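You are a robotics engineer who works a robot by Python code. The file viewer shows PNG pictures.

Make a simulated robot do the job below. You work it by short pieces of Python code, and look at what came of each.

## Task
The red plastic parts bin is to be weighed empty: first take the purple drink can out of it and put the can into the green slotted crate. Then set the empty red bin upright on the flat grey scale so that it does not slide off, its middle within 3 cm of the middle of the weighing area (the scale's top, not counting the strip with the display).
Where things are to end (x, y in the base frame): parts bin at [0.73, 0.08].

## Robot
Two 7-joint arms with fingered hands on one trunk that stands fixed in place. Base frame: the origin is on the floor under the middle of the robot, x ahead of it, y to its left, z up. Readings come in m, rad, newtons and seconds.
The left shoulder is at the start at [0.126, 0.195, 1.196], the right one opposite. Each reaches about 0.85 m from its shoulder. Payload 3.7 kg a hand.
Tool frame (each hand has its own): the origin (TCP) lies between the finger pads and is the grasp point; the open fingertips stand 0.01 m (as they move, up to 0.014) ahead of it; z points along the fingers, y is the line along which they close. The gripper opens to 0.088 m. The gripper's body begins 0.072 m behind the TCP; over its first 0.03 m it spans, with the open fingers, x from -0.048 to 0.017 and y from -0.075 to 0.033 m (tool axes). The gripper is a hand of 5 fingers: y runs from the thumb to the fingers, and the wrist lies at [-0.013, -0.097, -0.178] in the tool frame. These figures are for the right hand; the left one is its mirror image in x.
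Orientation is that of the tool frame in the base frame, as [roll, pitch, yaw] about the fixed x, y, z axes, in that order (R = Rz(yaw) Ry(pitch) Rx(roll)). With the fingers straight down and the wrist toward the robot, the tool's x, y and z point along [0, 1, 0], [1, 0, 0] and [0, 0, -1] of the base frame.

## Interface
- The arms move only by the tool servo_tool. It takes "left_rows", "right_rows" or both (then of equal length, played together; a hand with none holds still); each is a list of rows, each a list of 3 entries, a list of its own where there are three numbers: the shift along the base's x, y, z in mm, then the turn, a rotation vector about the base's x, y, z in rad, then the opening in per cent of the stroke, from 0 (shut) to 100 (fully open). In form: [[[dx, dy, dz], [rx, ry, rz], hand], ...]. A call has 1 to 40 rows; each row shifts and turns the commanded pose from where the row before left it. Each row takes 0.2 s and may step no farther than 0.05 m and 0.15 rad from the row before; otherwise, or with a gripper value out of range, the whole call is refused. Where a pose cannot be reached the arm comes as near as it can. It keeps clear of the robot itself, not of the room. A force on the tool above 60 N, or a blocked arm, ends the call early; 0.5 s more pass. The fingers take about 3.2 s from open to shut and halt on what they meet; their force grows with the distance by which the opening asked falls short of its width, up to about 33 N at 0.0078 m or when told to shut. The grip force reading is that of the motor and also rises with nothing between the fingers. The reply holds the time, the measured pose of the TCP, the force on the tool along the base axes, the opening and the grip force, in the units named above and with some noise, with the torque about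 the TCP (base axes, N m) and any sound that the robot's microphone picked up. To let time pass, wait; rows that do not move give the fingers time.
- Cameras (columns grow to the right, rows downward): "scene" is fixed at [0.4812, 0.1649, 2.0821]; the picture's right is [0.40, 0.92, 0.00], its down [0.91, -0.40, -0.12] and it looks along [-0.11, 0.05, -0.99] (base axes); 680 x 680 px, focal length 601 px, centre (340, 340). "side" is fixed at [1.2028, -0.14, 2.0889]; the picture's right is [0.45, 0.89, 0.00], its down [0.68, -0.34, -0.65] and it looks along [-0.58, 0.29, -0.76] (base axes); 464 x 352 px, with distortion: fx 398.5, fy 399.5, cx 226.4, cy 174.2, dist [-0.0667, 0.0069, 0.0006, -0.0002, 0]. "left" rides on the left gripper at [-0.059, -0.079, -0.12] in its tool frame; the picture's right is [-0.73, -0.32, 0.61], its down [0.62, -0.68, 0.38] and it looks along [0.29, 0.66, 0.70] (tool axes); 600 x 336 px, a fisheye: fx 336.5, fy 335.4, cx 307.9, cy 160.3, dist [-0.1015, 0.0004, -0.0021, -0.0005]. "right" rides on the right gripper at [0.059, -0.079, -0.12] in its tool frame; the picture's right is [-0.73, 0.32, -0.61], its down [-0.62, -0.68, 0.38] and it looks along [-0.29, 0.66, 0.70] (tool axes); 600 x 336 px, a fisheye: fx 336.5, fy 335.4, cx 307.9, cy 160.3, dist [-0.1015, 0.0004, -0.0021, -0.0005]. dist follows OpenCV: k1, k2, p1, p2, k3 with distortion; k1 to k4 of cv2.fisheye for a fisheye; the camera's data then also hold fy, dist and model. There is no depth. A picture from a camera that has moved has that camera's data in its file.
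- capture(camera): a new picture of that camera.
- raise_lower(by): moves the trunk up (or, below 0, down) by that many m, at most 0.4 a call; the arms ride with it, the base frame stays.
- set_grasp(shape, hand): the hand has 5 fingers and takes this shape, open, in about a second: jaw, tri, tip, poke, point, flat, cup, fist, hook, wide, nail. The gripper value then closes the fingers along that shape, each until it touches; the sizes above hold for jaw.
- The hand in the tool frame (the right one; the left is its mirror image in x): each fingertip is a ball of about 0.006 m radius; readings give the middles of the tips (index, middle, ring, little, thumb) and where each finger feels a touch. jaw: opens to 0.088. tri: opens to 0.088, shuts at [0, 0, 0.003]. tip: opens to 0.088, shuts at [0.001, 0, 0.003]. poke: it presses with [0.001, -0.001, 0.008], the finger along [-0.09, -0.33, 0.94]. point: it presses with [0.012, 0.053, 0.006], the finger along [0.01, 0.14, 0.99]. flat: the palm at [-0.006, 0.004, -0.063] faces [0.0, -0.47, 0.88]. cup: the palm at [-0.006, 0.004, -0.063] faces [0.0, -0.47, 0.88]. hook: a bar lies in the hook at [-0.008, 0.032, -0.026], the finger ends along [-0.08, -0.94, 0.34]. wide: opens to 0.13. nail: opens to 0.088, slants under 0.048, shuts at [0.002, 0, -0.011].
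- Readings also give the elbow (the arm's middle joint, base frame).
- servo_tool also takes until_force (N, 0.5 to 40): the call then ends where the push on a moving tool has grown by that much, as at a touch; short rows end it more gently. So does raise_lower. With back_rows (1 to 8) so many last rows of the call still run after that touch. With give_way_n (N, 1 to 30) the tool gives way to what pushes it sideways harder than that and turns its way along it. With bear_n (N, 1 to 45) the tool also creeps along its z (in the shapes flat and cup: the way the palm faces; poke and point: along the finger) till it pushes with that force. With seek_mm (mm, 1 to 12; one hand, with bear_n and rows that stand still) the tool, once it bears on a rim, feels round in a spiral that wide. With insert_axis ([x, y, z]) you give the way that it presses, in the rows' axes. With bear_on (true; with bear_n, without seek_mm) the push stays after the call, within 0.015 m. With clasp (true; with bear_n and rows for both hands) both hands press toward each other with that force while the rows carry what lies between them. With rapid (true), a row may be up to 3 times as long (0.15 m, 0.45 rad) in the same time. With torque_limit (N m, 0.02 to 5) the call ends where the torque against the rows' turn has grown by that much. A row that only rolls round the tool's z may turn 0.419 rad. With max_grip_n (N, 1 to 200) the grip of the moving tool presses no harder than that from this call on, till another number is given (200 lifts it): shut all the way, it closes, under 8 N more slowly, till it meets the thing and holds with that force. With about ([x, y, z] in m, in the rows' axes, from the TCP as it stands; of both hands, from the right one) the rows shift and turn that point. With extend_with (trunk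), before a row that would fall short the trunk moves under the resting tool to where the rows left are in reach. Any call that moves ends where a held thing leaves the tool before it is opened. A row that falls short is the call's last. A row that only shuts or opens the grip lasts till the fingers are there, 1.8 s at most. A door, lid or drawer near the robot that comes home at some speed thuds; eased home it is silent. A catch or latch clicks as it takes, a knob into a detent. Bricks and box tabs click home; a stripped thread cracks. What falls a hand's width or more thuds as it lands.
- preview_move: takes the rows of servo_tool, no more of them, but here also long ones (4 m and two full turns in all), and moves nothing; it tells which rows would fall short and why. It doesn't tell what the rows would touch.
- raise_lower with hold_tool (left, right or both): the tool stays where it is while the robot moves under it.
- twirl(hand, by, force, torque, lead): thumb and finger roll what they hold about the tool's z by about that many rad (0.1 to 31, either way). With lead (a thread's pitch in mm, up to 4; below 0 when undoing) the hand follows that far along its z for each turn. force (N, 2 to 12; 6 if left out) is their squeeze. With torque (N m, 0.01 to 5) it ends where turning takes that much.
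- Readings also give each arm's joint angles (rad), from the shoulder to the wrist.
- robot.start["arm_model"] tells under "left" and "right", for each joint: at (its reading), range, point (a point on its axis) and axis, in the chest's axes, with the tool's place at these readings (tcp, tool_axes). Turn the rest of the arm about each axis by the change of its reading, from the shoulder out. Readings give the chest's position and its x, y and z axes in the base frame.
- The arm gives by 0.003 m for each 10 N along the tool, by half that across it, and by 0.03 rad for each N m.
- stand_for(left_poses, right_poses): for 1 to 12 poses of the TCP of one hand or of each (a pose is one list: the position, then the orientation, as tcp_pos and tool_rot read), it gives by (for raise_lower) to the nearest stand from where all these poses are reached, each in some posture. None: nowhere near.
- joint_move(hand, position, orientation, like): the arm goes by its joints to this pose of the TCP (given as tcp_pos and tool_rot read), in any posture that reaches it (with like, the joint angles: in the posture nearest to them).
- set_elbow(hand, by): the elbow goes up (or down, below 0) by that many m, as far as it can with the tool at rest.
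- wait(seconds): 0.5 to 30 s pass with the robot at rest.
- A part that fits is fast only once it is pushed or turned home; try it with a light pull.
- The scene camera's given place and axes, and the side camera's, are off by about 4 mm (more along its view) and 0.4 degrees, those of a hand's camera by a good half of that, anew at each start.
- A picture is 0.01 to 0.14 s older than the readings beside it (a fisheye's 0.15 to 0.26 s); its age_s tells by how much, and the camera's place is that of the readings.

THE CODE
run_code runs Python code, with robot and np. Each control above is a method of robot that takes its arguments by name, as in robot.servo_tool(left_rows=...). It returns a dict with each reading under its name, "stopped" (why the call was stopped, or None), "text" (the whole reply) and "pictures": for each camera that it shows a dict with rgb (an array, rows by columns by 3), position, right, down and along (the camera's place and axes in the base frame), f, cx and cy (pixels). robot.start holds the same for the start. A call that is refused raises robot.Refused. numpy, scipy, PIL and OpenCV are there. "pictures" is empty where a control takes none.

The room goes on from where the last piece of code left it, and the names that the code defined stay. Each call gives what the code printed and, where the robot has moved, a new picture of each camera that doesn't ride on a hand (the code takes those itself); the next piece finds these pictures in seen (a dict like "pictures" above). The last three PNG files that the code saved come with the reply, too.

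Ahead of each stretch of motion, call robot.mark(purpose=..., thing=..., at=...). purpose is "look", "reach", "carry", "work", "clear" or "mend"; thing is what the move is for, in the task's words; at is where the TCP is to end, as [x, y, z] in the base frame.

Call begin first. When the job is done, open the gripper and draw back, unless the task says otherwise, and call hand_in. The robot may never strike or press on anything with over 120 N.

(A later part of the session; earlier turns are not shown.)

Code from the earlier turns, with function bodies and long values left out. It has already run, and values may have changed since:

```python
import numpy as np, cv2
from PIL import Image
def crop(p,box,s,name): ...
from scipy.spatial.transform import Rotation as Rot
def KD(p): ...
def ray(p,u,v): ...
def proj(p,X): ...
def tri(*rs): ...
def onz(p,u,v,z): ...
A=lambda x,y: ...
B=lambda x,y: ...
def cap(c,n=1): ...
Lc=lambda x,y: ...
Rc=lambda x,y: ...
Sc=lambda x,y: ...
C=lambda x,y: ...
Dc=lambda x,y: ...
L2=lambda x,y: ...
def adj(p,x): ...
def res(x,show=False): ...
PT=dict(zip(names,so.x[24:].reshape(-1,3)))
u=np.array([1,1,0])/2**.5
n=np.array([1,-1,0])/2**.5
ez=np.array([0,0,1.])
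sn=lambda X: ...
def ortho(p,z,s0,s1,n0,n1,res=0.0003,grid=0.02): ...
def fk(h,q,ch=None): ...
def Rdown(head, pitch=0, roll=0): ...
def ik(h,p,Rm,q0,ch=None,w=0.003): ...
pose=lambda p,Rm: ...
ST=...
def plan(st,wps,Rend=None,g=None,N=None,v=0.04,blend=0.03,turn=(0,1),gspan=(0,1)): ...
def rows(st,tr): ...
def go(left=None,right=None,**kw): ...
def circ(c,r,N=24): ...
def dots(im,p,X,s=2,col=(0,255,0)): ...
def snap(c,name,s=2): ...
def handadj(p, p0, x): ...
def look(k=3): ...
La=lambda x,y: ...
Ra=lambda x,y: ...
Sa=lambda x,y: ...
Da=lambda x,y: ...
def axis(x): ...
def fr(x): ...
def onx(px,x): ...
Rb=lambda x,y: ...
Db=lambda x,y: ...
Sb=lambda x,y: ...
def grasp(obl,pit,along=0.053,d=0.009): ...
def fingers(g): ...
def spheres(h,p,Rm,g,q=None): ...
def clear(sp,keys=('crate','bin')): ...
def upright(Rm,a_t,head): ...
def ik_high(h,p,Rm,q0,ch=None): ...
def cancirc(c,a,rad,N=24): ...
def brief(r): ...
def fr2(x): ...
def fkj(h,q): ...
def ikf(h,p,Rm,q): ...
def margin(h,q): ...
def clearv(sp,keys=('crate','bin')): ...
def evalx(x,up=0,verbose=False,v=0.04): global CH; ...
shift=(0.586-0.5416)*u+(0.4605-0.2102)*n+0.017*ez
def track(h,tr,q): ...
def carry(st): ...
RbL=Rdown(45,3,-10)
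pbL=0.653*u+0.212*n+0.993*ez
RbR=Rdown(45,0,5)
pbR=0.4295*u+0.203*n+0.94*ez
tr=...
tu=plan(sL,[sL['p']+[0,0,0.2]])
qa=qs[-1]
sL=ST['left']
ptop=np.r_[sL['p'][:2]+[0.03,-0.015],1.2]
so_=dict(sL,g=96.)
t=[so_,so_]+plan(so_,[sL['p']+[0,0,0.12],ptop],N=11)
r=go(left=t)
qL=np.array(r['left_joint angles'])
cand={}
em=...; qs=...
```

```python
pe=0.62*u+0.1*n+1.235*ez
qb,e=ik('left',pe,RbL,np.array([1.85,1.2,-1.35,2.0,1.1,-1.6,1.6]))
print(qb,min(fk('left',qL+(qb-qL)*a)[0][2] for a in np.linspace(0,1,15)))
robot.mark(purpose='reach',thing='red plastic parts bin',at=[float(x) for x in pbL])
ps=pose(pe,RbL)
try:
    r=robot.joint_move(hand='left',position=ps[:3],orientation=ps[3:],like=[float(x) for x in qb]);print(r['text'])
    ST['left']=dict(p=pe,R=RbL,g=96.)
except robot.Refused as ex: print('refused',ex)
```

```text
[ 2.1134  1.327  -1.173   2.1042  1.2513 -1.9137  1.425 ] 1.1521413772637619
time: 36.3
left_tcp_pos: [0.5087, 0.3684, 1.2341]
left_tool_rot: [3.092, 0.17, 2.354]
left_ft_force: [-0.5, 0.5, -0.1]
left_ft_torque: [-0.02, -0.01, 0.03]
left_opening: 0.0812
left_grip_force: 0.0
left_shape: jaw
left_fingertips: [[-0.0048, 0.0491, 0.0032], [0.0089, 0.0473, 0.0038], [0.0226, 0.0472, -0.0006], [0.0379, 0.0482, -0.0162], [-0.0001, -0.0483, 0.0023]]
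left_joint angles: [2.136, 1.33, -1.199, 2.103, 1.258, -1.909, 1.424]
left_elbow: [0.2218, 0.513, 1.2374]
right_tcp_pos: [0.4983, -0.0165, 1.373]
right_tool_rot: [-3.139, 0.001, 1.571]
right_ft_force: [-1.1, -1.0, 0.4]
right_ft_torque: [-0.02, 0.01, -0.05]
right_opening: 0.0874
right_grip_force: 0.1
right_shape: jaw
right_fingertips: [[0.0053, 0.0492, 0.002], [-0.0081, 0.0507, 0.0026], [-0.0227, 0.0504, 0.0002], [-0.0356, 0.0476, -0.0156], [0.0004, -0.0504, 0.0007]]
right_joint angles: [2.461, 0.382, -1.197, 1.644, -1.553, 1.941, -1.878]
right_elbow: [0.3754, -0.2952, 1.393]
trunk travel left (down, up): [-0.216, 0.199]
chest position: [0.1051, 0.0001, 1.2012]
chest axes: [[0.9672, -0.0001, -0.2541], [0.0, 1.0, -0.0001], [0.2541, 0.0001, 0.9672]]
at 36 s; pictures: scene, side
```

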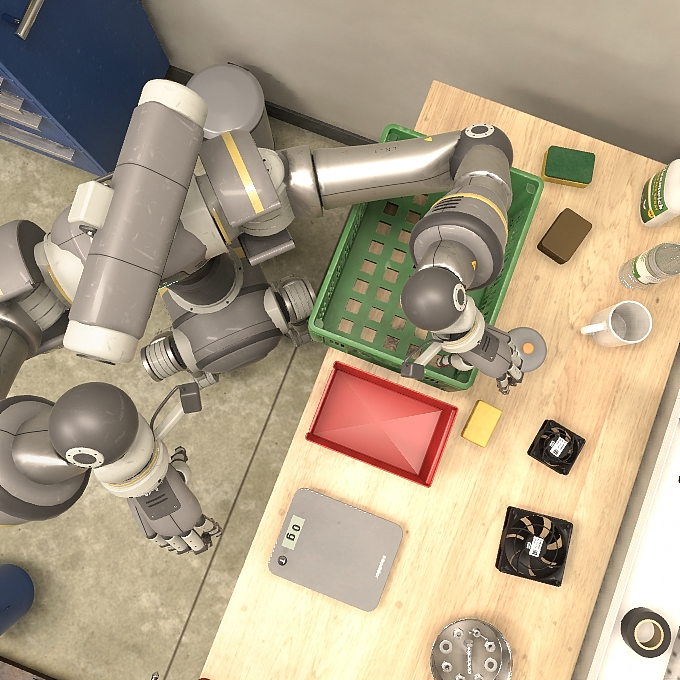

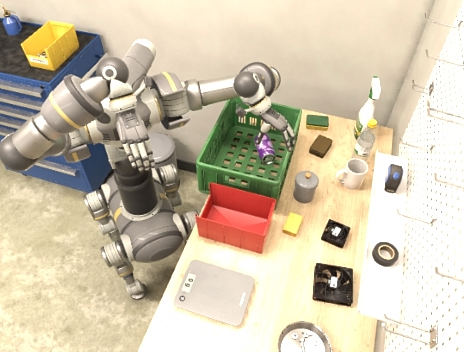

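```python
qL=np.array(r['left_joint angles']);qR=np.array(r['right_joint angles'])
RbR=Rdown(45,0,3);pbR=0.4295*u+0.203*n+0.94*ez
N=15
tl=plan(ST['left'],[pbL+[0,0,0.14],pbL+[0,0,0.06]],RbL,g=45,N=N)
tr=plan(ST['right'],[pbR+[0,0,0.19],pbR+[0,0,0.09]],RbR,g=45,N=N,turn=(0,0.85))
tl2=plan(tl[-1],[pbL],N=6);tr2=plan(tr[-1],[pbR],N=6)
AL=tl+tl2+carry(tl2[-1]);AR=tr+tr2+carry(tr2[-1])
ql,e1=track('left',AL,qL);qr,e2=track('right',AR,qR);mm=[]
for a,b,q1,q2 in zip(AL,AR,ql,qr):
    s1=spheres('left',a['p'],a['R'],a['g'],q1);s2=spheres('right',b['p'],b['R'],b['g'],q2)
    mm.append([min(np.linalg.norm(c1-c2)-r1-r2 for c1,r1 in s1 for c2,r2 in s2),clearv(s1,['crate']).min(),clearv(s2,['crate']).min()])
mm=np.array(mm).min(0);print(e1,e2,mm,clear(spheres('right',pbR,RbR,45),['bin']))
pv=robot.preview_move(left_rows=rows(ST['left'],AL),right_rows=rows(ST['right'],AR))['text'];print(pv)
if pv.startswith('every row') and mm.min()>0.015:
    robot.mark(purpose='reach',thing='red plastic parts bin',at=[float(x) for x in pbR])
    r=go(left=tl,right=tr)
    V=look(2)
    for c,nm,p_,R_,h in[('L','a.png',pbL,RbL,'left'),('R','b.png',pbR,RbR,'right')]:
        im=cv2.resize(V[c]['rgb'],None,fx=2,fy=2,interpolation=cv2.INTER_CUBIC)
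        dots(im,V[c],[PT[k] for k in['b1','b2','b3','b4']],col=(0,255,255))
        dots(im,V[c],[0.4275*u+k*n+0.963*ez for k in np.arange(0.15,0.275,0.01)]+[0.653*u+k*n+1.02*ez for k in np.arange(0.15,0.275,0.01)])
        Image.fromarray(im).save(nm)
```

```text
0.00024520324394967013 0.00029604496803248563 [0.085  0.0419 0.0243] (0.0148, 16, 'bin', 2)
every row is in reach
left fingertips at the last pose, as now bent (base frame): [[0.857, 0.196, 1.01], [0.848, 0.206, 1.007], [0.837, 0.216, 1.008], [0.825, 0.227, 1.021], [0.786, 0.132, 1.005]]
right fingertips at the last pose, as now bent (base frame): [[0.686, 0.052, 0.957], [0.697, 0.043, 0.955], [0.707, 0.033, 0.957], [0.715, 0.022, 0.972], [0.62, -0.021, 0.957]]
None
time: 39.7
left_tcp_pos: [0.6121, 0.3121, 1.0537]
left_tool_rot: [3.092, 0.172, 2.354]
left_ft_force: [-0.8, 0.3, -0.7]
left_ft_torque: [0.0, 0.04, -0.02]
left_opening: 0.0402
left_grip_force: 0.0
left_shape: jaw
left_fingertips: [[-0.0055, 0.0263, 0.0035], [0.0095, 0.0257, 0.0027], [0.0229, 0.0267, 0.0003], [0.0361, 0.0285, -0.0099], [-0.0004, -0.0257, 0.0018]]
left_joint angles: [1.761, 1.14, -1.415, 2.026, 0.881, -1.578, 1.693]
left_elbow: [0.2897, 0.4849, 1.1907]
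right_tcp_pos: [0.4478, 0.1601, 1.0294]
right_tool_rot: [3.137, -0.051, 2.357]
right_ft_force: [-0.2, 0.0, -0.4]
right_ft_torque: [0.03, -0.03, 0.0]
right_opening: 0.039
right_grip_force: 0.1
right_shape: jaw
right_fingertips: [[0.0049, 0.0249, 0.0028], [-0.0092, 0.026, 0.0043], [-0.0233, 0.027, -0.0001], [-0.0365, 0.0282, -0.01], [0.0008, -0.0259, 0.0035]]
right_joint angles: [1.962, 0.18, -1.656, 2.059, -2.08, 1.148, -1.876]
right_elbow: [0.4518, -0.2246, 1.2397]
left joints allow a turn about the tool's z of: [4.189, -1.571]
right joints allow a turn about the tool's z of: [1.92, -0.698]
trunk travel left (down, up): [-0.216, 0.199]
chest position: [0.1063, -0.0006, 1.2018]
chest axes: [[0.9678, 0.0, -0.2519], [0.0, 1.0, 0.0], [0.2519, 0.0, 0.9678]]
at 40 s; pictures: scene, side, a.png, b.png
```

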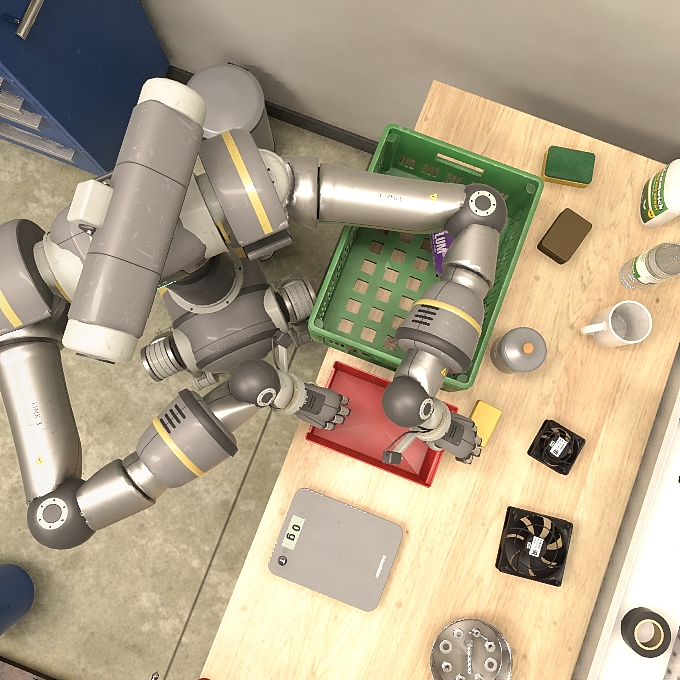

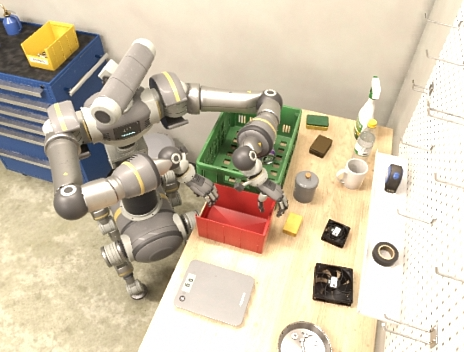

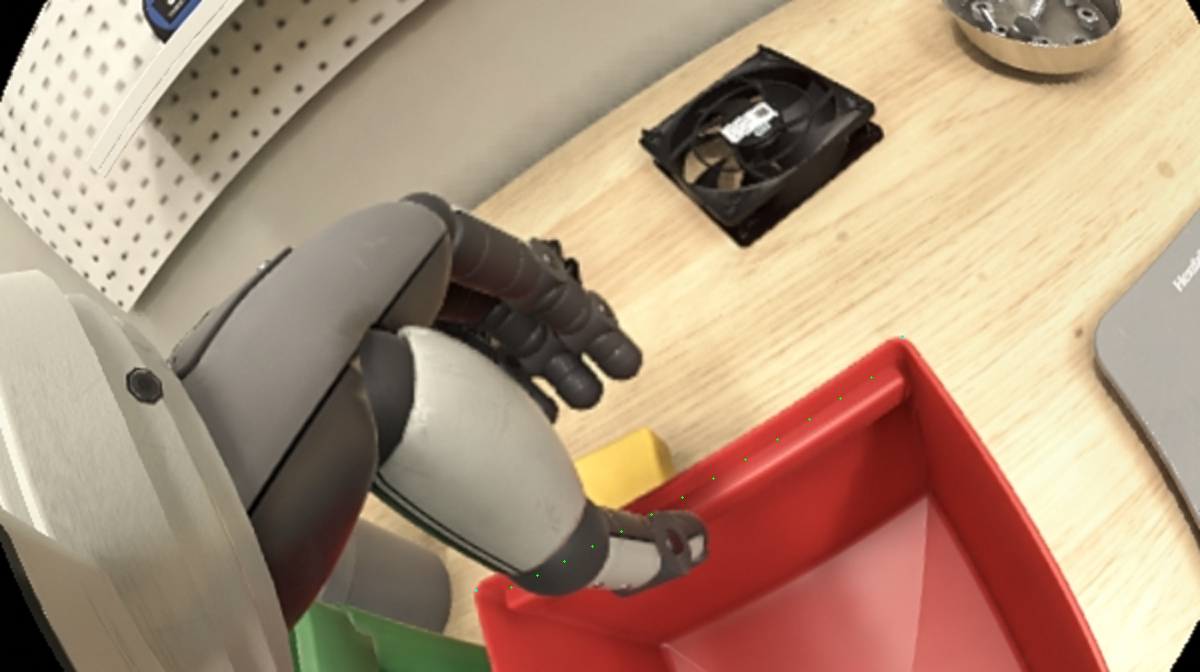

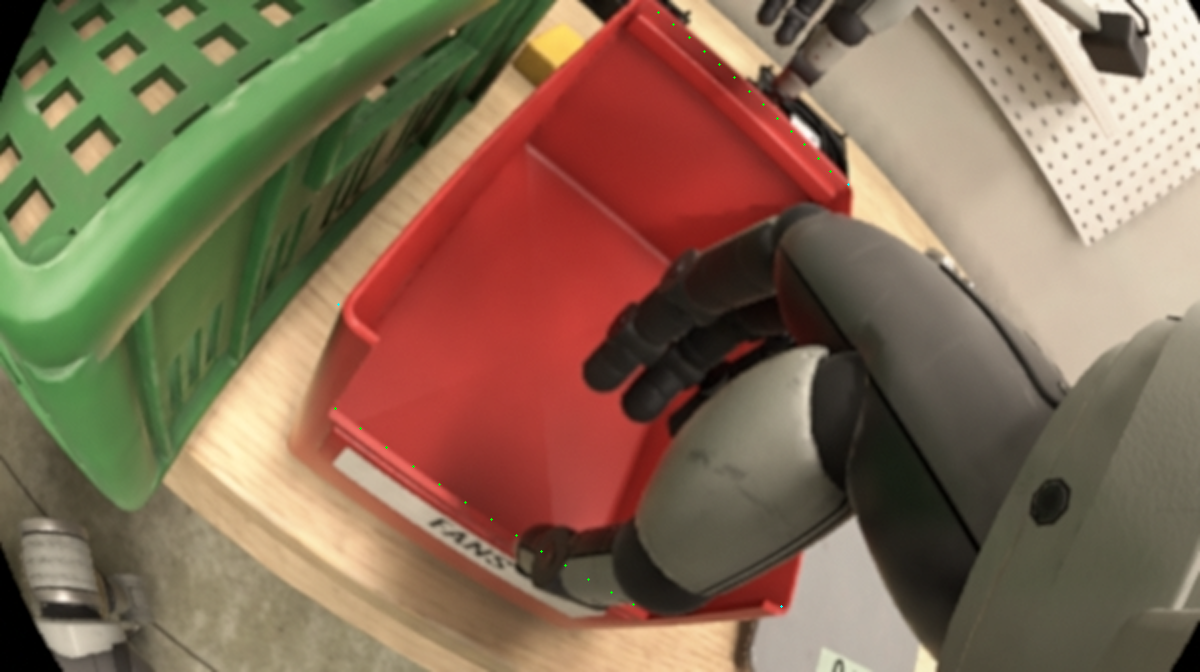

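```python
robot.mark(purpose='reach',thing='red plastic parts bin',at=[float(x) for x in pbR])
pbL=0.6535*u+0.212*n+0.993*ez
tl=plan(ST['left'],[pbL],N=7);tr=plan(ST['right'],[pbR],N=7)
tl+=[dict(tl[-1])]+[dict(tl[-1],g=0.)]*4;tr+=[dict(tr[-1])]+[dict(tr[-1],g=0.)]*4
r=go(left=tl,right=tr,max_grip_n=22)
snap('left','a.png');snap('right','b.png')
V=look(2);Image.fromarray(ortho(V['S'],1.020,0.39,0.69,0.08,0.32)).save('c.png')
```

```text
None
time: 44.1
left_tcp_pos: [0.6124, 0.3125, 0.992]
left_tool_rot: [3.093, 0.171, 2.349]
left_ft_force: [3.2, 2.8, 0.2]
left_mean force: [0.79, 0.76, 0.17]
left_ft_torque: [0.0, 0.03, -0.15]
left_opening: 0.0004
left_grip_force: 21.7
left_shape: jaw
left_fingertips: [[-0.0034, 0.0071, 0.0032], [0.0076, 0.0062, 0.0023], [0.0234, 0.0057, -0.0007], [0.0357, 0.0066, -0.0102], [0.0001, -0.0046, 0.002]]
left_touch: [[-0.0032, 0.003, 0.003], [0.0075, 0.0017, 0.003], [0.0235, 0.0024, -0.0008], [0.0356, 0.0029, -0.0097], [0.0002, -0.0009, 0.002]]
left_joint angles: [1.669, 1.141, -1.494, 2.019, 0.771, -1.471, 1.766]
left_elbow: [0.2879, 0.4841, 1.1737]
right_tcp_pos: [0.4478, 0.1612, 0.9403]
right_tool_rot: [3.137, -0.051, 2.365]
right_ft_force: [-3.0, -2.0, -0.1]
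right_mean force: [-0.67, -0.71, 0.11]
right_ft_torque: [-0.01, 0.01, 0.16]
right_opening: 0.0
right_grip_force: 22.0
right_shape: jaw
right_fingertips: [[0.0046, 0.0012, 0.0021], [-0.0072, 0.0021, 0.0021], [-0.0237, 0.0014, 0.0014], [-0.0354, 0.0024, -0.0099], [0.0009, -0.0073, 0.0019]]
right_touch: [[0.0052, -0.0018, 0.0022], [-0.0069, -0.0026, 0.0033], [-0.0227, -0.002, 0.0007], [-0.0365, -0.0017, -0.0099], [0.0005, -0.0047, 0.0019]]
right_joint angles: [1.798, 0.159, -1.801, 2.026, -2.323, 1.087, -1.817]
right_elbow: [0.4572, -0.2191, 1.18]
left joints allow a turn about the tool's z of: [4.189, -1.571]
right joints allow a turn about the tool's z of: [2.269, -0.698]
trunk travel left (down, up): [-0.216, 0.199]
chest position: [0.1063, -0.0005, 1.2019]
chest axes: [[0.9678, 0.0, -0.2517], [0.0, 1.0, -0.0001], [0.2517, 0.0001, 0.9678]]
at 44 s; pictures: scene, side, a.png, b.png, c.png
```

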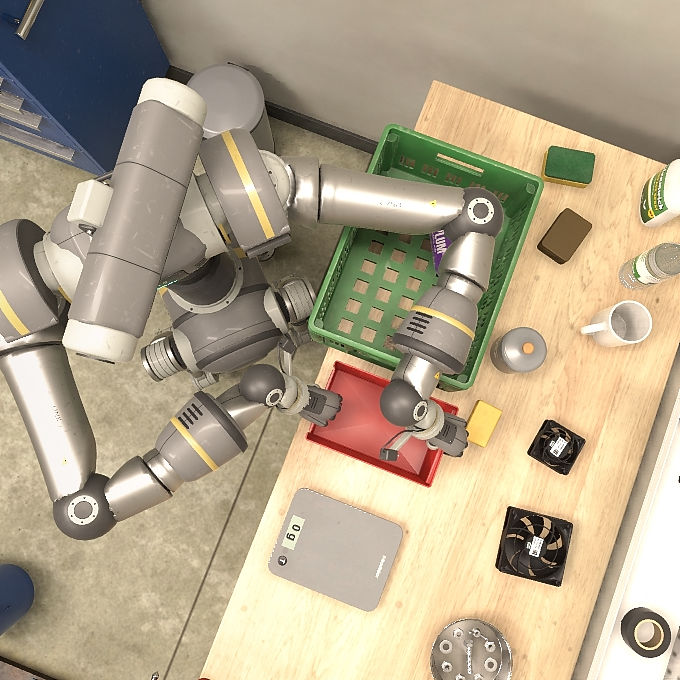

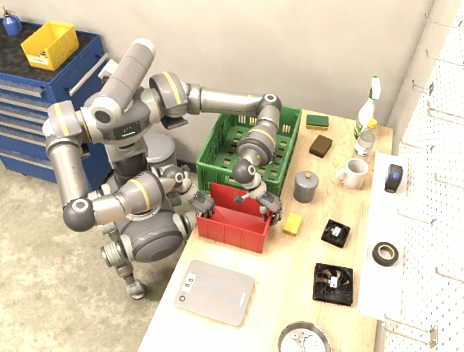

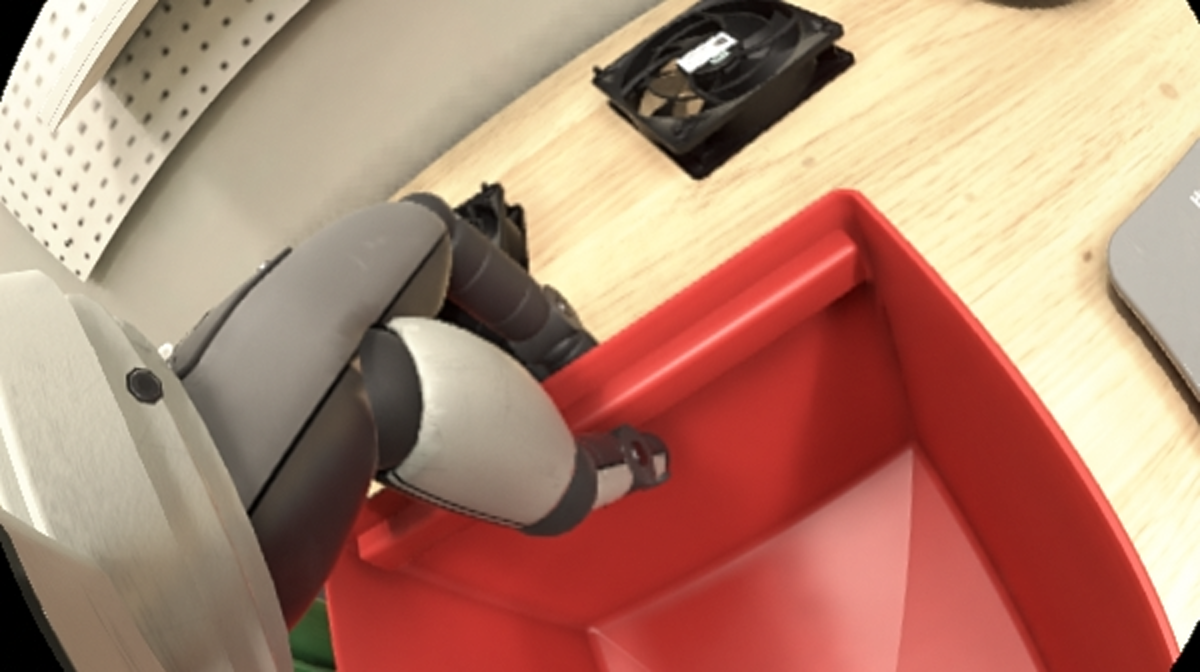

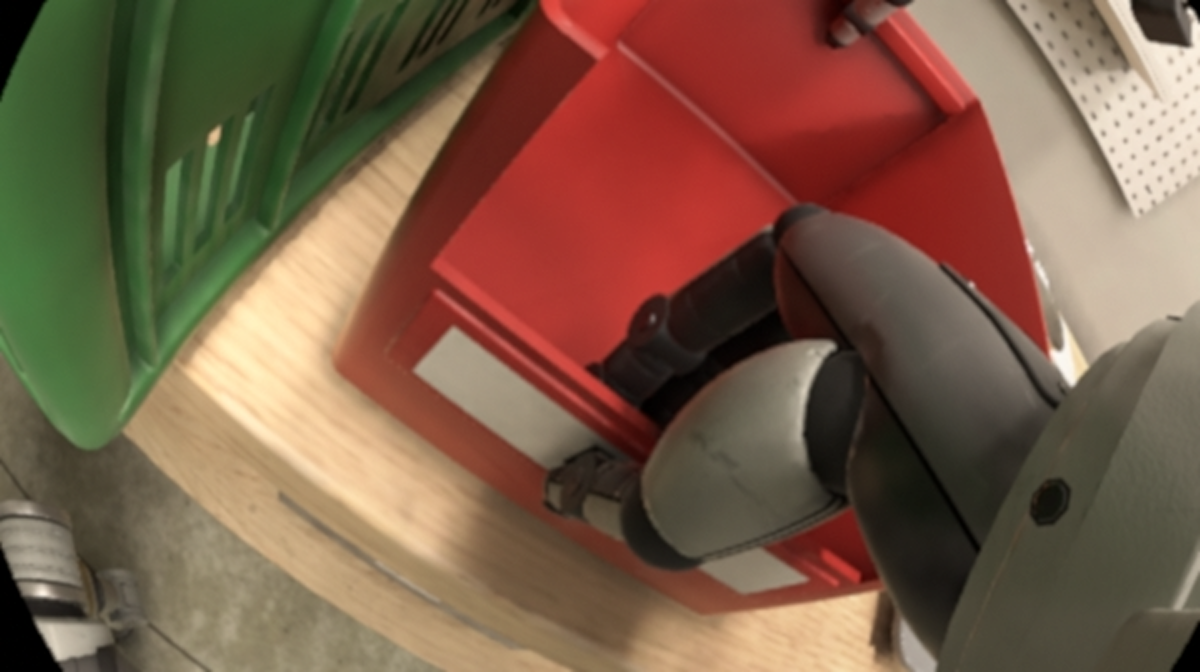

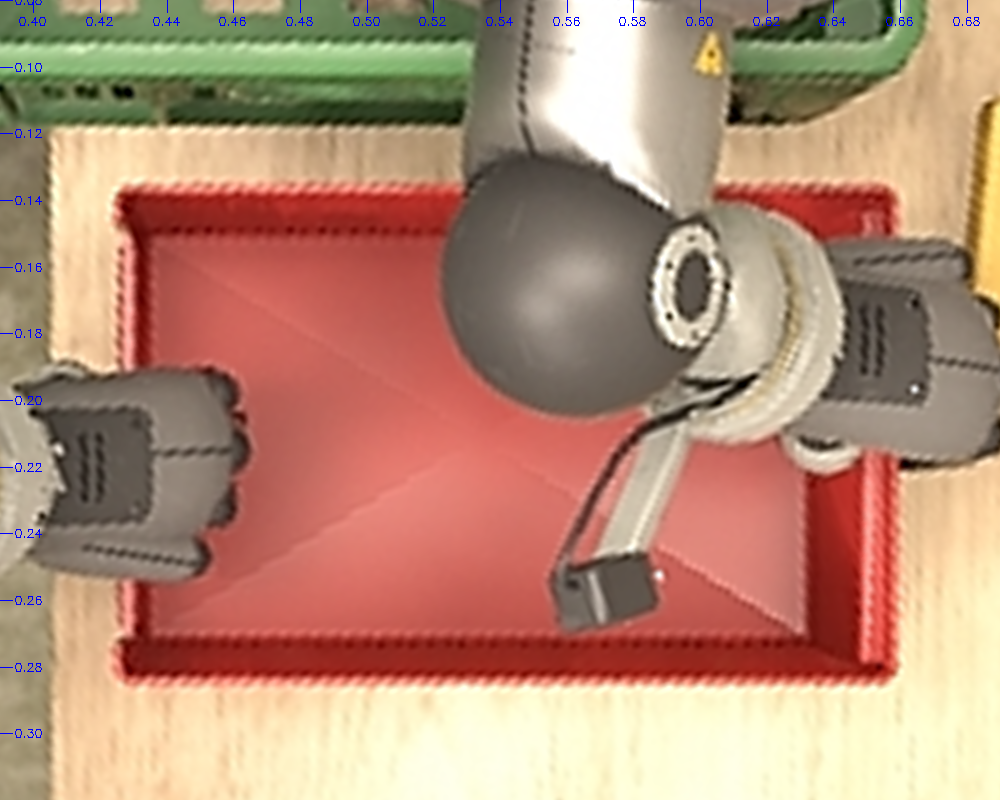

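```python
shift=(0.587-0.5418)*u+(0.4605-0.2102)*n+0.017*ez
robot.mark(purpose='carry',thing='red plastic parts bin',at=[float(x) for x in pbR+shift])
d=np.array([0,0,0.045])+0.008*n
r=go(left=plan(ST['left'],[pbL+d],N=6),right=plan(ST['right'],[pbR+d],N=6))
snap('left','a.png');snap('right','b.png');crop(cap('side',2),(170,150,300,330),6,'c.png')
```

```text
None
time: 45.8
left_tcp_pos: [0.6182, 0.3072, 1.0365]
left_tool_rot: [3.091, 0.172, 2.351]
left_ft_force: [0.8, 1.0, -2.3]
left_ft_torque: [-0.05, -0.01, -0.15]
left_opening: 0.0
left_grip_force: 22.2
left_shape: jaw
left_fingertips: [[-0.0039, 0.0047, 0.0033], [0.0113, 0.0062, 0.0028], [0.0234, 0.0057, -0.0007], [0.0371, 0.0061, -0.0103], [0.0001, -0.0046, 0.002]]
left_touch: [[-0.0029, 0.0013, 0.0019], [0.0112, 0.0013, 0.0032], [0.0228, 0.0018, -0.0007], [0.0374, 0.0028, -0.0108], [-0.0002, -0.001, 0.0016]]
left_joint angles: [1.766, 1.121, -1.466, 2.012, 0.859, -1.548, 1.723]
left_elbow: [0.2958, 0.4809, 1.1884]
right_tcp_pos: [0.4526, 0.1549, 0.9835]
right_tool_rot: [3.137, -0.053, 2.364]
right_ft_force: [-1.4, -2.4, -1.6]
right_ft_torque: [0.05, 0.02, 0.19]
right_opening: 0.0
right_grip_force: 22.3
right_shape: jaw
right_fingertips: [[0.0037, 0.001, 0.0021], [-0.0072, 0.0021, 0.0021], [-0.0237, 0.0014, 0.0014], [-0.0371, 0.0024, -0.0105], [0.0004, -0.009, 0.0023]]
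right_touch: [[0.0028, -0.0015, 0.0022], [-0.0059, -0.0018, 0.0027], [-0.0232, -0.0019, 0.001], [-0.0372, -0.0016, -0.0097], [-0.0006, -0.0051, 0.0017]]
right_joint angles: [1.885, 0.192, -1.73, 2.058, -2.197, 1.108, -1.862]
right_elbow: [0.4598, -0.2305, 1.2121]
left joints allow a turn about the tool's z of: [4.189, -1.571]
right joints allow a turn about the tool's z of: [2.269, -0.698]
trunk travel left (down, up): [-0.216, 0.199]
chest position: [0.1074, -0.0008, 1.2018]
chest axes: [[0.967, 0.0, -0.2548], [0.0, 1.0, 0.0], [0.2548, 0.0, 0.967]]
at 46 s; pictures: scene, side, a.png, b.png, c.png
```

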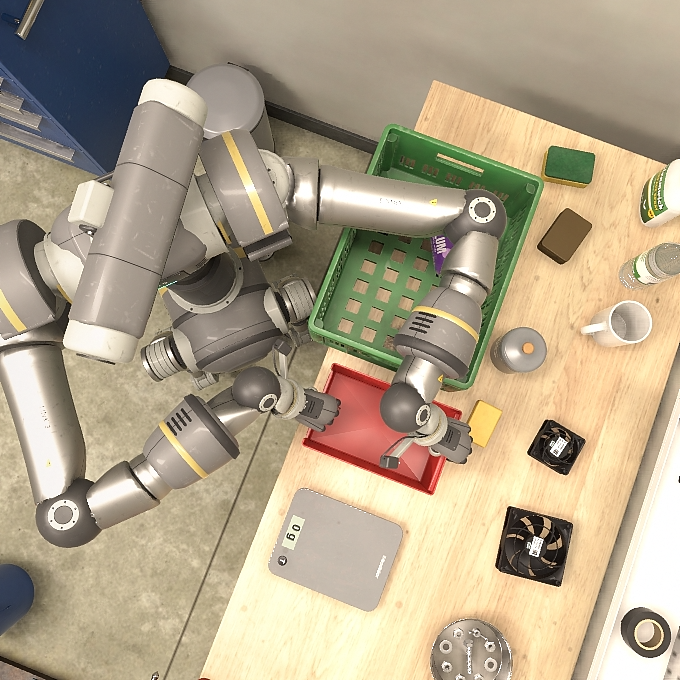

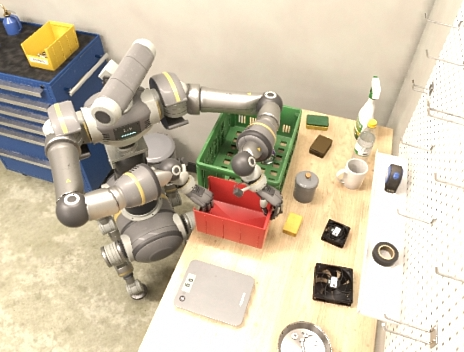

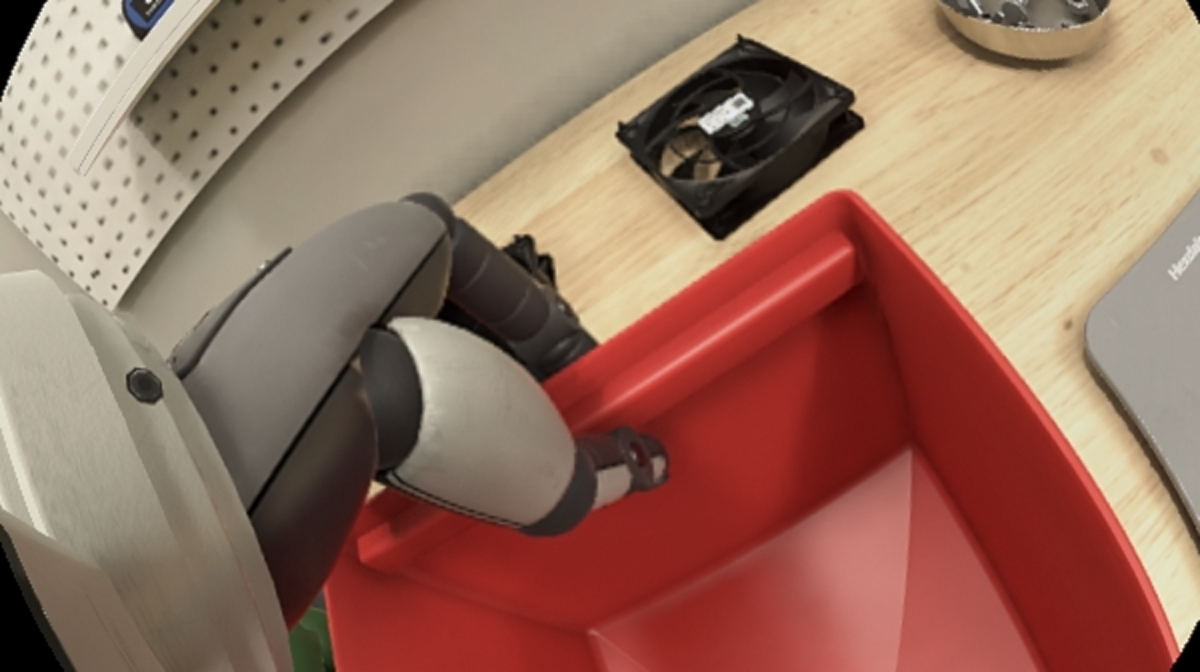

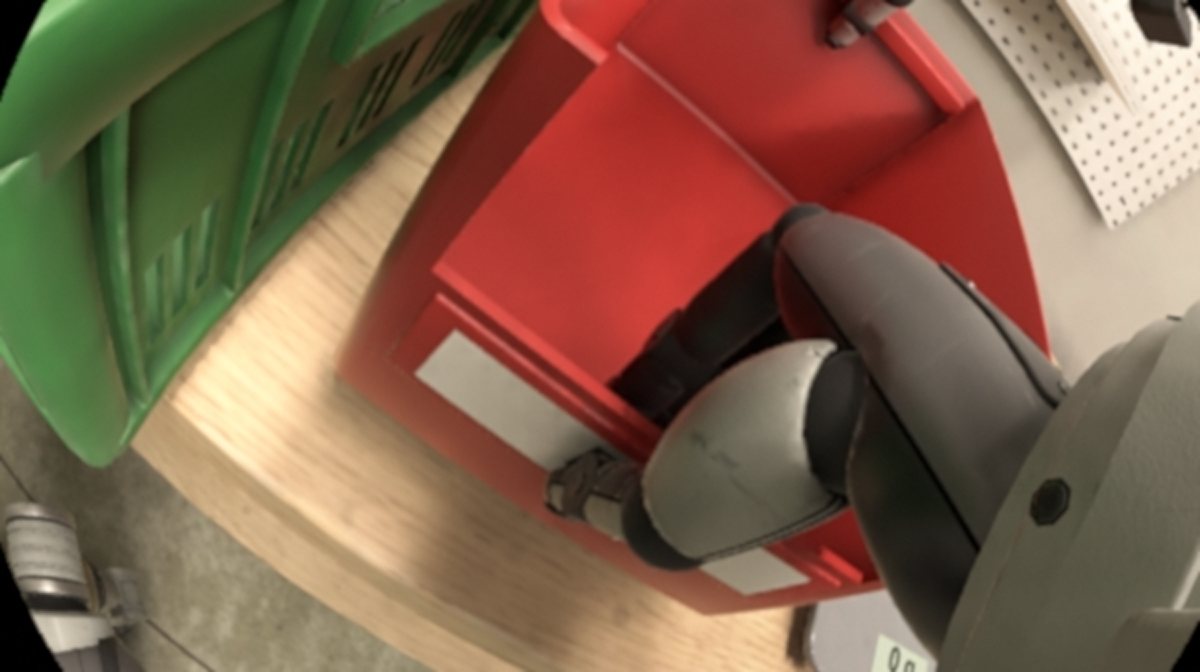

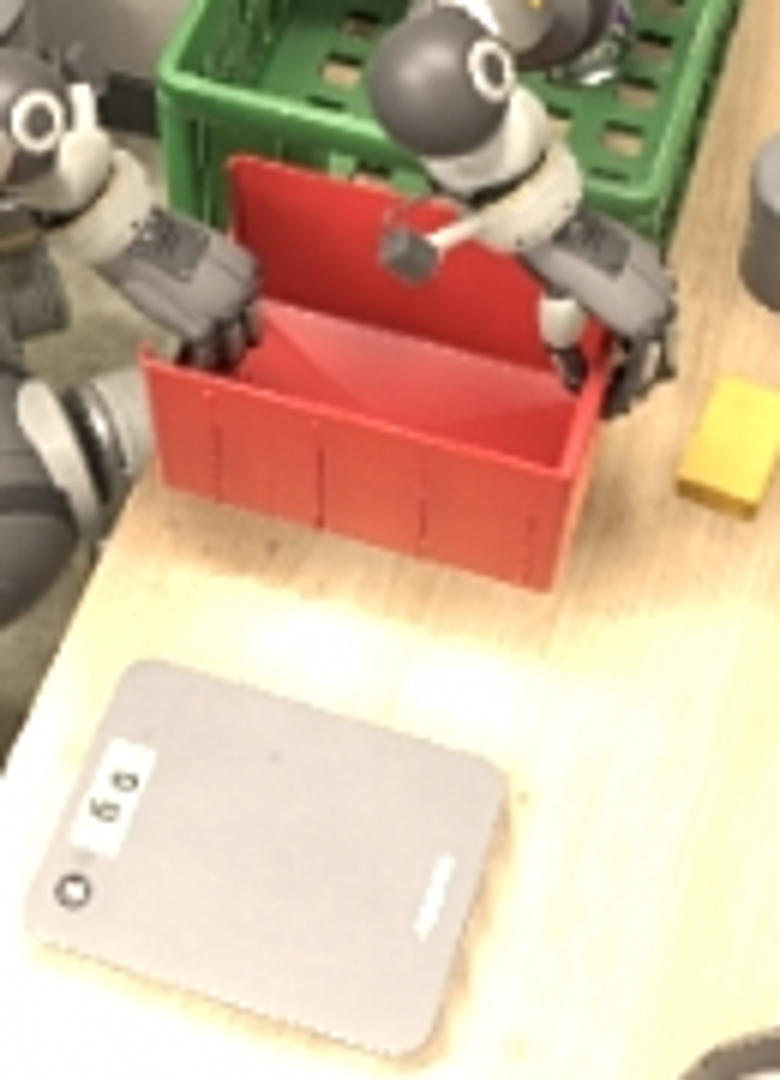

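```python
shift=(0.5885-0.5418)*u+(0.4605-0.2102)*n+0.017*ez
robot.mark(purpose='carry',thing='red plastic parts bin',at=[float(x) for x in pbR+shift])
mk=lambda h,p:plan(ST[h],[p+shift*0.5+[0,0,0.048],p+shift+[0,0,0.035],p+shift+[0,0,0.012]],N=16,blend=0.015)
tl=mk('left',pbL);tr=mk('right',pbR)
pv=robot.preview_move(left_rows=rows(ST['left'],tl),right_rows=rows(ST['right'],tr))['text'];print(pv)
if pv.startswith('every row'):
    r=go(left=tl,right=tr)
    snap('left','a.png');snap('right','b.png')
    V=look(2);Image.fromarray(ortho(V['S'],1.020+0.028,0.43,0.74,0.34,0.58)).save('c.png')
```

```text
every row is in reach
left fingertips at the last pose, as now bent (base frame): [[0.828, 0.17, 1.02], [0.819, 0.18, 1.017], [0.81, 0.189, 1.018], [0.799, 0.199, 1.026], [0.82, 0.166, 1.02]]
right fingertips at the last pose, as now bent (base frame): [[0.655, 0.02, 0.968], [0.663, 0.012, 0.968], [0.675, 0.0, 0.968], [0.685, -0.009, 0.979], [0.651, 0.01, 0.968]]
None
time: 49.4
left_tcp_pos: [0.8219, 0.1684, 1.023]
left_tool_rot: [3.091, 0.17, 2.349]
left_ft_force: [0.8, 1.0, -1.2]
left_ft_torque: [0.03, 0.04, -0.25]
left_opening: 0.0005
left_grip_force: 22.3
left_shape: jaw
left_fingertips: [[-0.005, 0.0045, 0.0028], [0.0078, 0.0051, 0.0027], [0.0244, 0.0054, 0.0001], [0.0379, 0.0051, -0.0088], [0.0004, -0.0049, 0.0015]]
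left_touch: [[-0.0046, 0.0021, 0.0019], [0.0075, 0.0014, 0.0026], [0.0243, 0.0014, -0.0012], [0.0371, 0.0022, -0.0106], [-0.0001, -0.0012, 0.0019]]
left_joint angles: [1.78, 0.335, -1.48, 0.949, 0.819, -1.351, 1.52]
left_elbow: [0.4502, 0.2768, 1.185]
right_tcp_pos: [0.657, 0.0149, 0.9696]
right_tool_rot: [3.137, -0.052, 2.362]
right_ft_force: [-0.5, -1.7, -2.5]
right_ft_torque: [-0.02, 0.0, 0.19]
right_opening: 0.0
right_grip_force: 22.1
right_shape: jaw
right_fingertips: [[0.0041, 0.0018, 0.0022], [-0.0079, 0.0006, 0.0019], [-0.0235, 0.0015, 0.0018], [-0.0374, 0.0016, -0.0102], [-0.001, -0.009, 0.0028]]
right_touch: [[0.0042, -0.0028, 0.0027], [-0.0085, -0.0018, 0.0019], [-0.0234, -0.0022, 0.0009], [-0.0365, -0.0017, -0.0096], [-0.0007, -0.0048, 0.0018]]
right_joint angles: [1.847, 0.478, -1.744, 1.562, -1.742, 0.777, -2.744]
right_elbow: [0.4331, -0.3231, 1.1944]
left joints allow a turn about the tool's z of: [1.745, -0.524]
right joints allow a turn about the tool's z of: [1.745, 0.0]
trunk travel left (down, up): [-0.216, 0.199]
chest position: [0.1073, -0.0008, 1.2014]
chest axes: [[0.9668, 0.0, -0.2555], [0.0, 1.0, 0.0], [0.2555, 0.0, 0.9668]]
at 49 s; pictures: scene, side, a.png, b.png, c.png
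```

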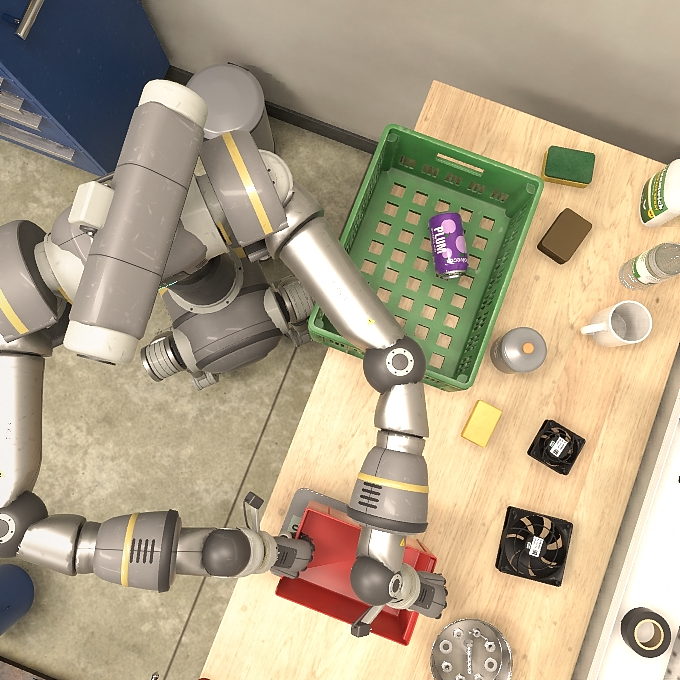

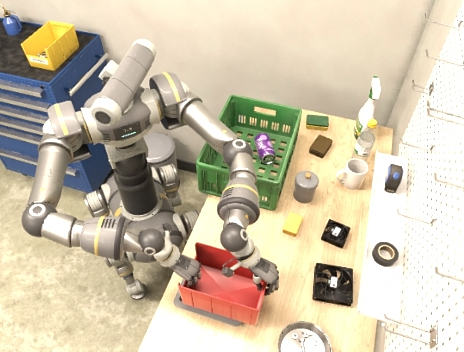

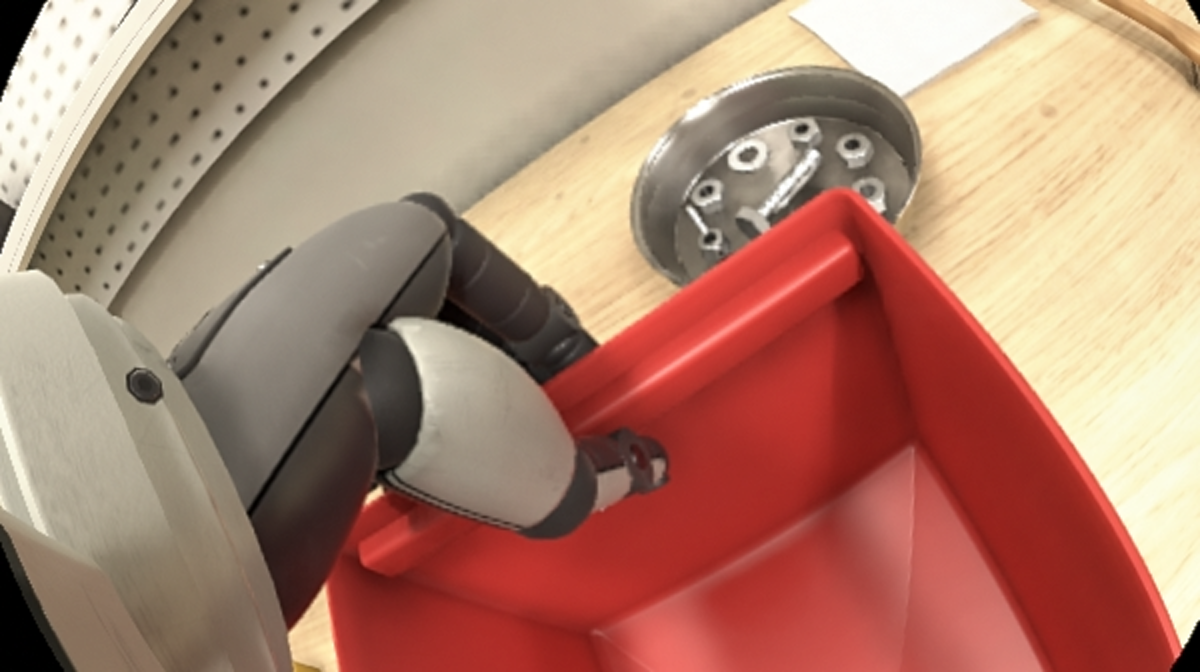

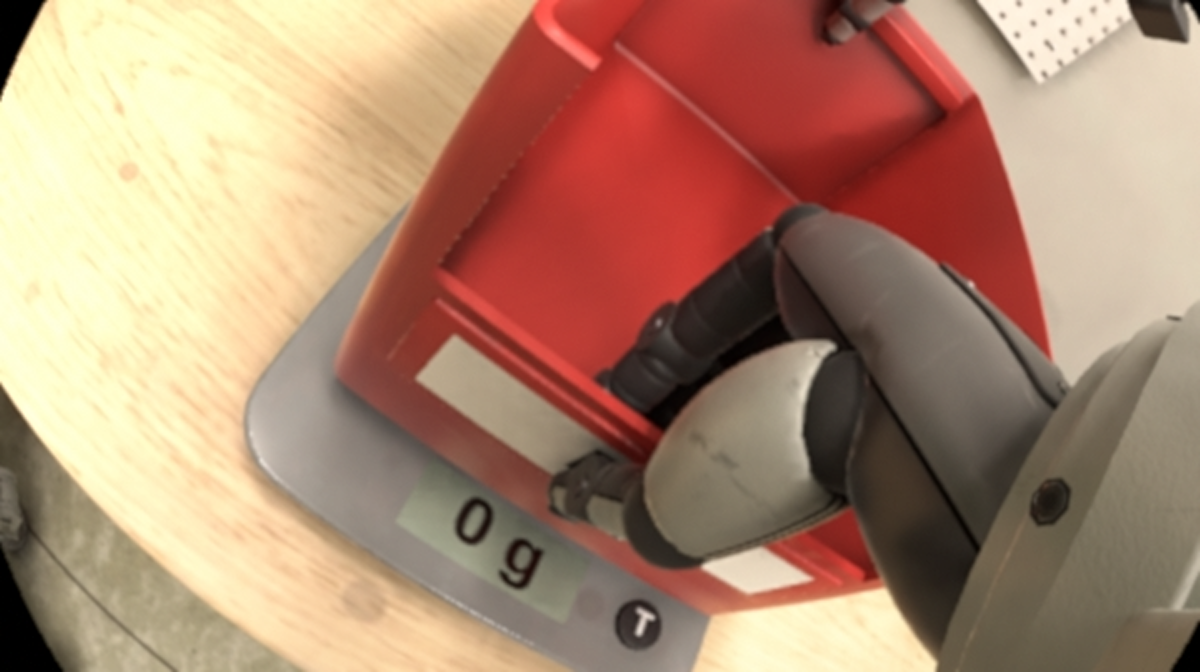

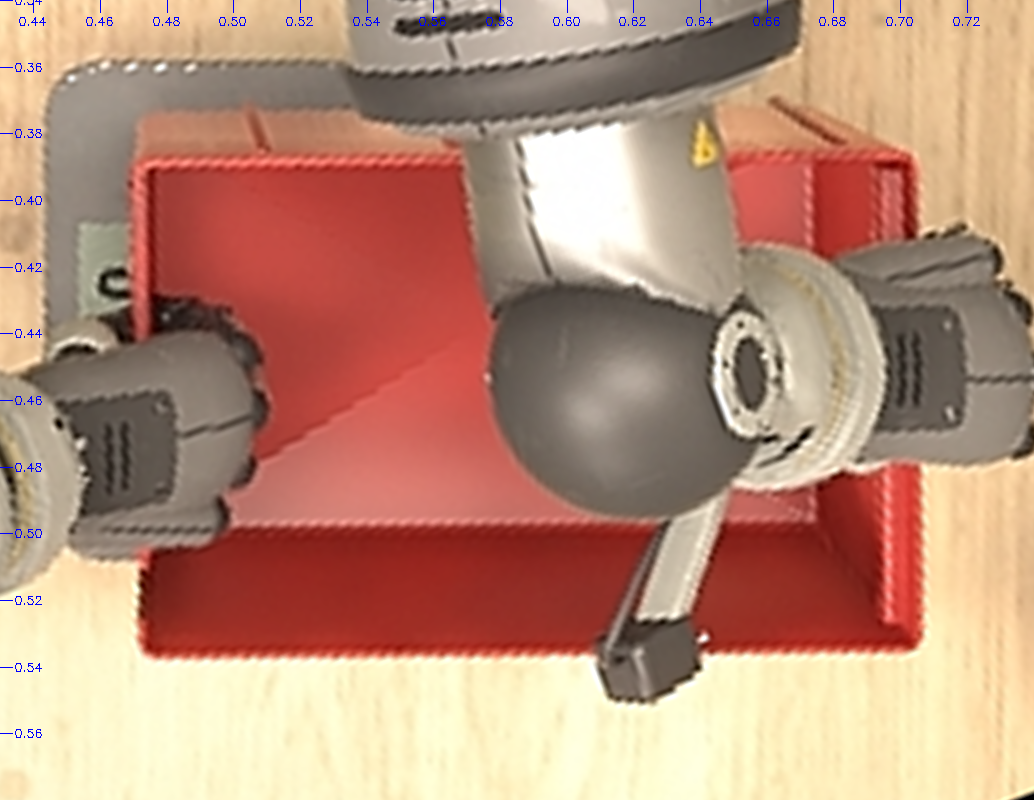

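```python
robot.mark(purpose='carry',thing='red plastic parts bin',at=[float(x) for x in pbR+shift])
ds=np.cumsum([.003,.003,.002,.002,.0015,.0015,.0015,.0015,.0015,.0015])
r=go(left=[dict(ST['left'],p=ST['left']['p']-[0,0,d]) for d in ds],right=[dict(ST['right'],p=ST['right']['p']-[0,0,d]) for d in ds],until_force=3)
snap('right','b.png')
```

```text
stopped in row 7 (right hand): the force on the tool changed by as much as was asked; the commanded pose now lies on the row's line, as far along as the tool got
time: 51.3
left_tcp_pos: [0.8222, 0.1699, 1.0115]
left_tool_rot: [3.093, 0.174, 2.349]
left_ft_force: [1.6, 0.8, -0.9]
left_ft_torque: [-0.04, -0.03, -0.28]
left_opening: 0.0002
left_grip_force: 22.1
left_shape: jaw
left_fingertips: [[-0.007, 0.005, 0.0034], [0.0078, 0.0051, 0.0027], [0.0244, 0.0054, 0.0001], [0.0356, 0.0035, -0.01], [0.0004, -0.0049, 0.0015]]
left_touch: [[-0.0066, 0.0016, 0.0029], [0.008, 0.0016, 0.0016], [0.024, 0.0012, -0.0011], [0.0357, 0.0021, -0.0099], [0.0, -0.0016, 0.0015]]
left_joint angles: [1.763, 0.337, -1.48, 0.951, 0.808, -1.339, 1.527]
left_elbow: [0.4464, 0.2762, 1.1802]
right_tcp_pos: [0.6579, 0.0161, 0.9597]
right_tool_rot: [3.139, -0.052, 2.36]
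right_ft_force: [-0.5, -0.9, -0.8]
right_ft_torque: [-0.03, 0.02, 0.23]
right_opening: 0.0
right_grip_force: 22.0
right_shape: jaw
right_fingertips: [[0.0041, 0.0018, 0.0022], [-0.0079, 0.0006, 0.0019], [-0.0235, 0.0015, 0.0018], [-0.0368, 0.0008, -0.0095], [-0.001, -0.009, 0.0028]]
right_touch: [[0.0046, -0.0025, 0.0022], [-0.0073, -0.0017, 0.0024], [-0.0245, -0.002, 0.0007], [-0.0368, -0.0023, -0.0095], [-0.0006, -0.0056, 0.0018]]
right_joint angles: [1.845, 0.473, -1.772, 1.555, -1.751, 0.75, -2.731]
right_elbow: [0.4356, -0.3194, 1.1909]
left joints allow a turn about the tool's z of: [1.745, -0.524]
right joints allow a turn about the tool's z of: [1.745, 0.0]
trunk travel left (down, up): [-0.216, 0.2]
chest position: [0.1072, -0.0007, 1.2013]
chest axes: [[0.9667, 0.0, -0.2558], [0.0, 1.0, -0.0001], [0.2558, 0.0001, 0.9667]]
heard: click
stopped in row 7 (right hand): the force on the tool changed by as much as was asked; the commanded pose now lies on the row's line, as far along as the tool got
at 51 s; pictures: scene, side, b.png
```

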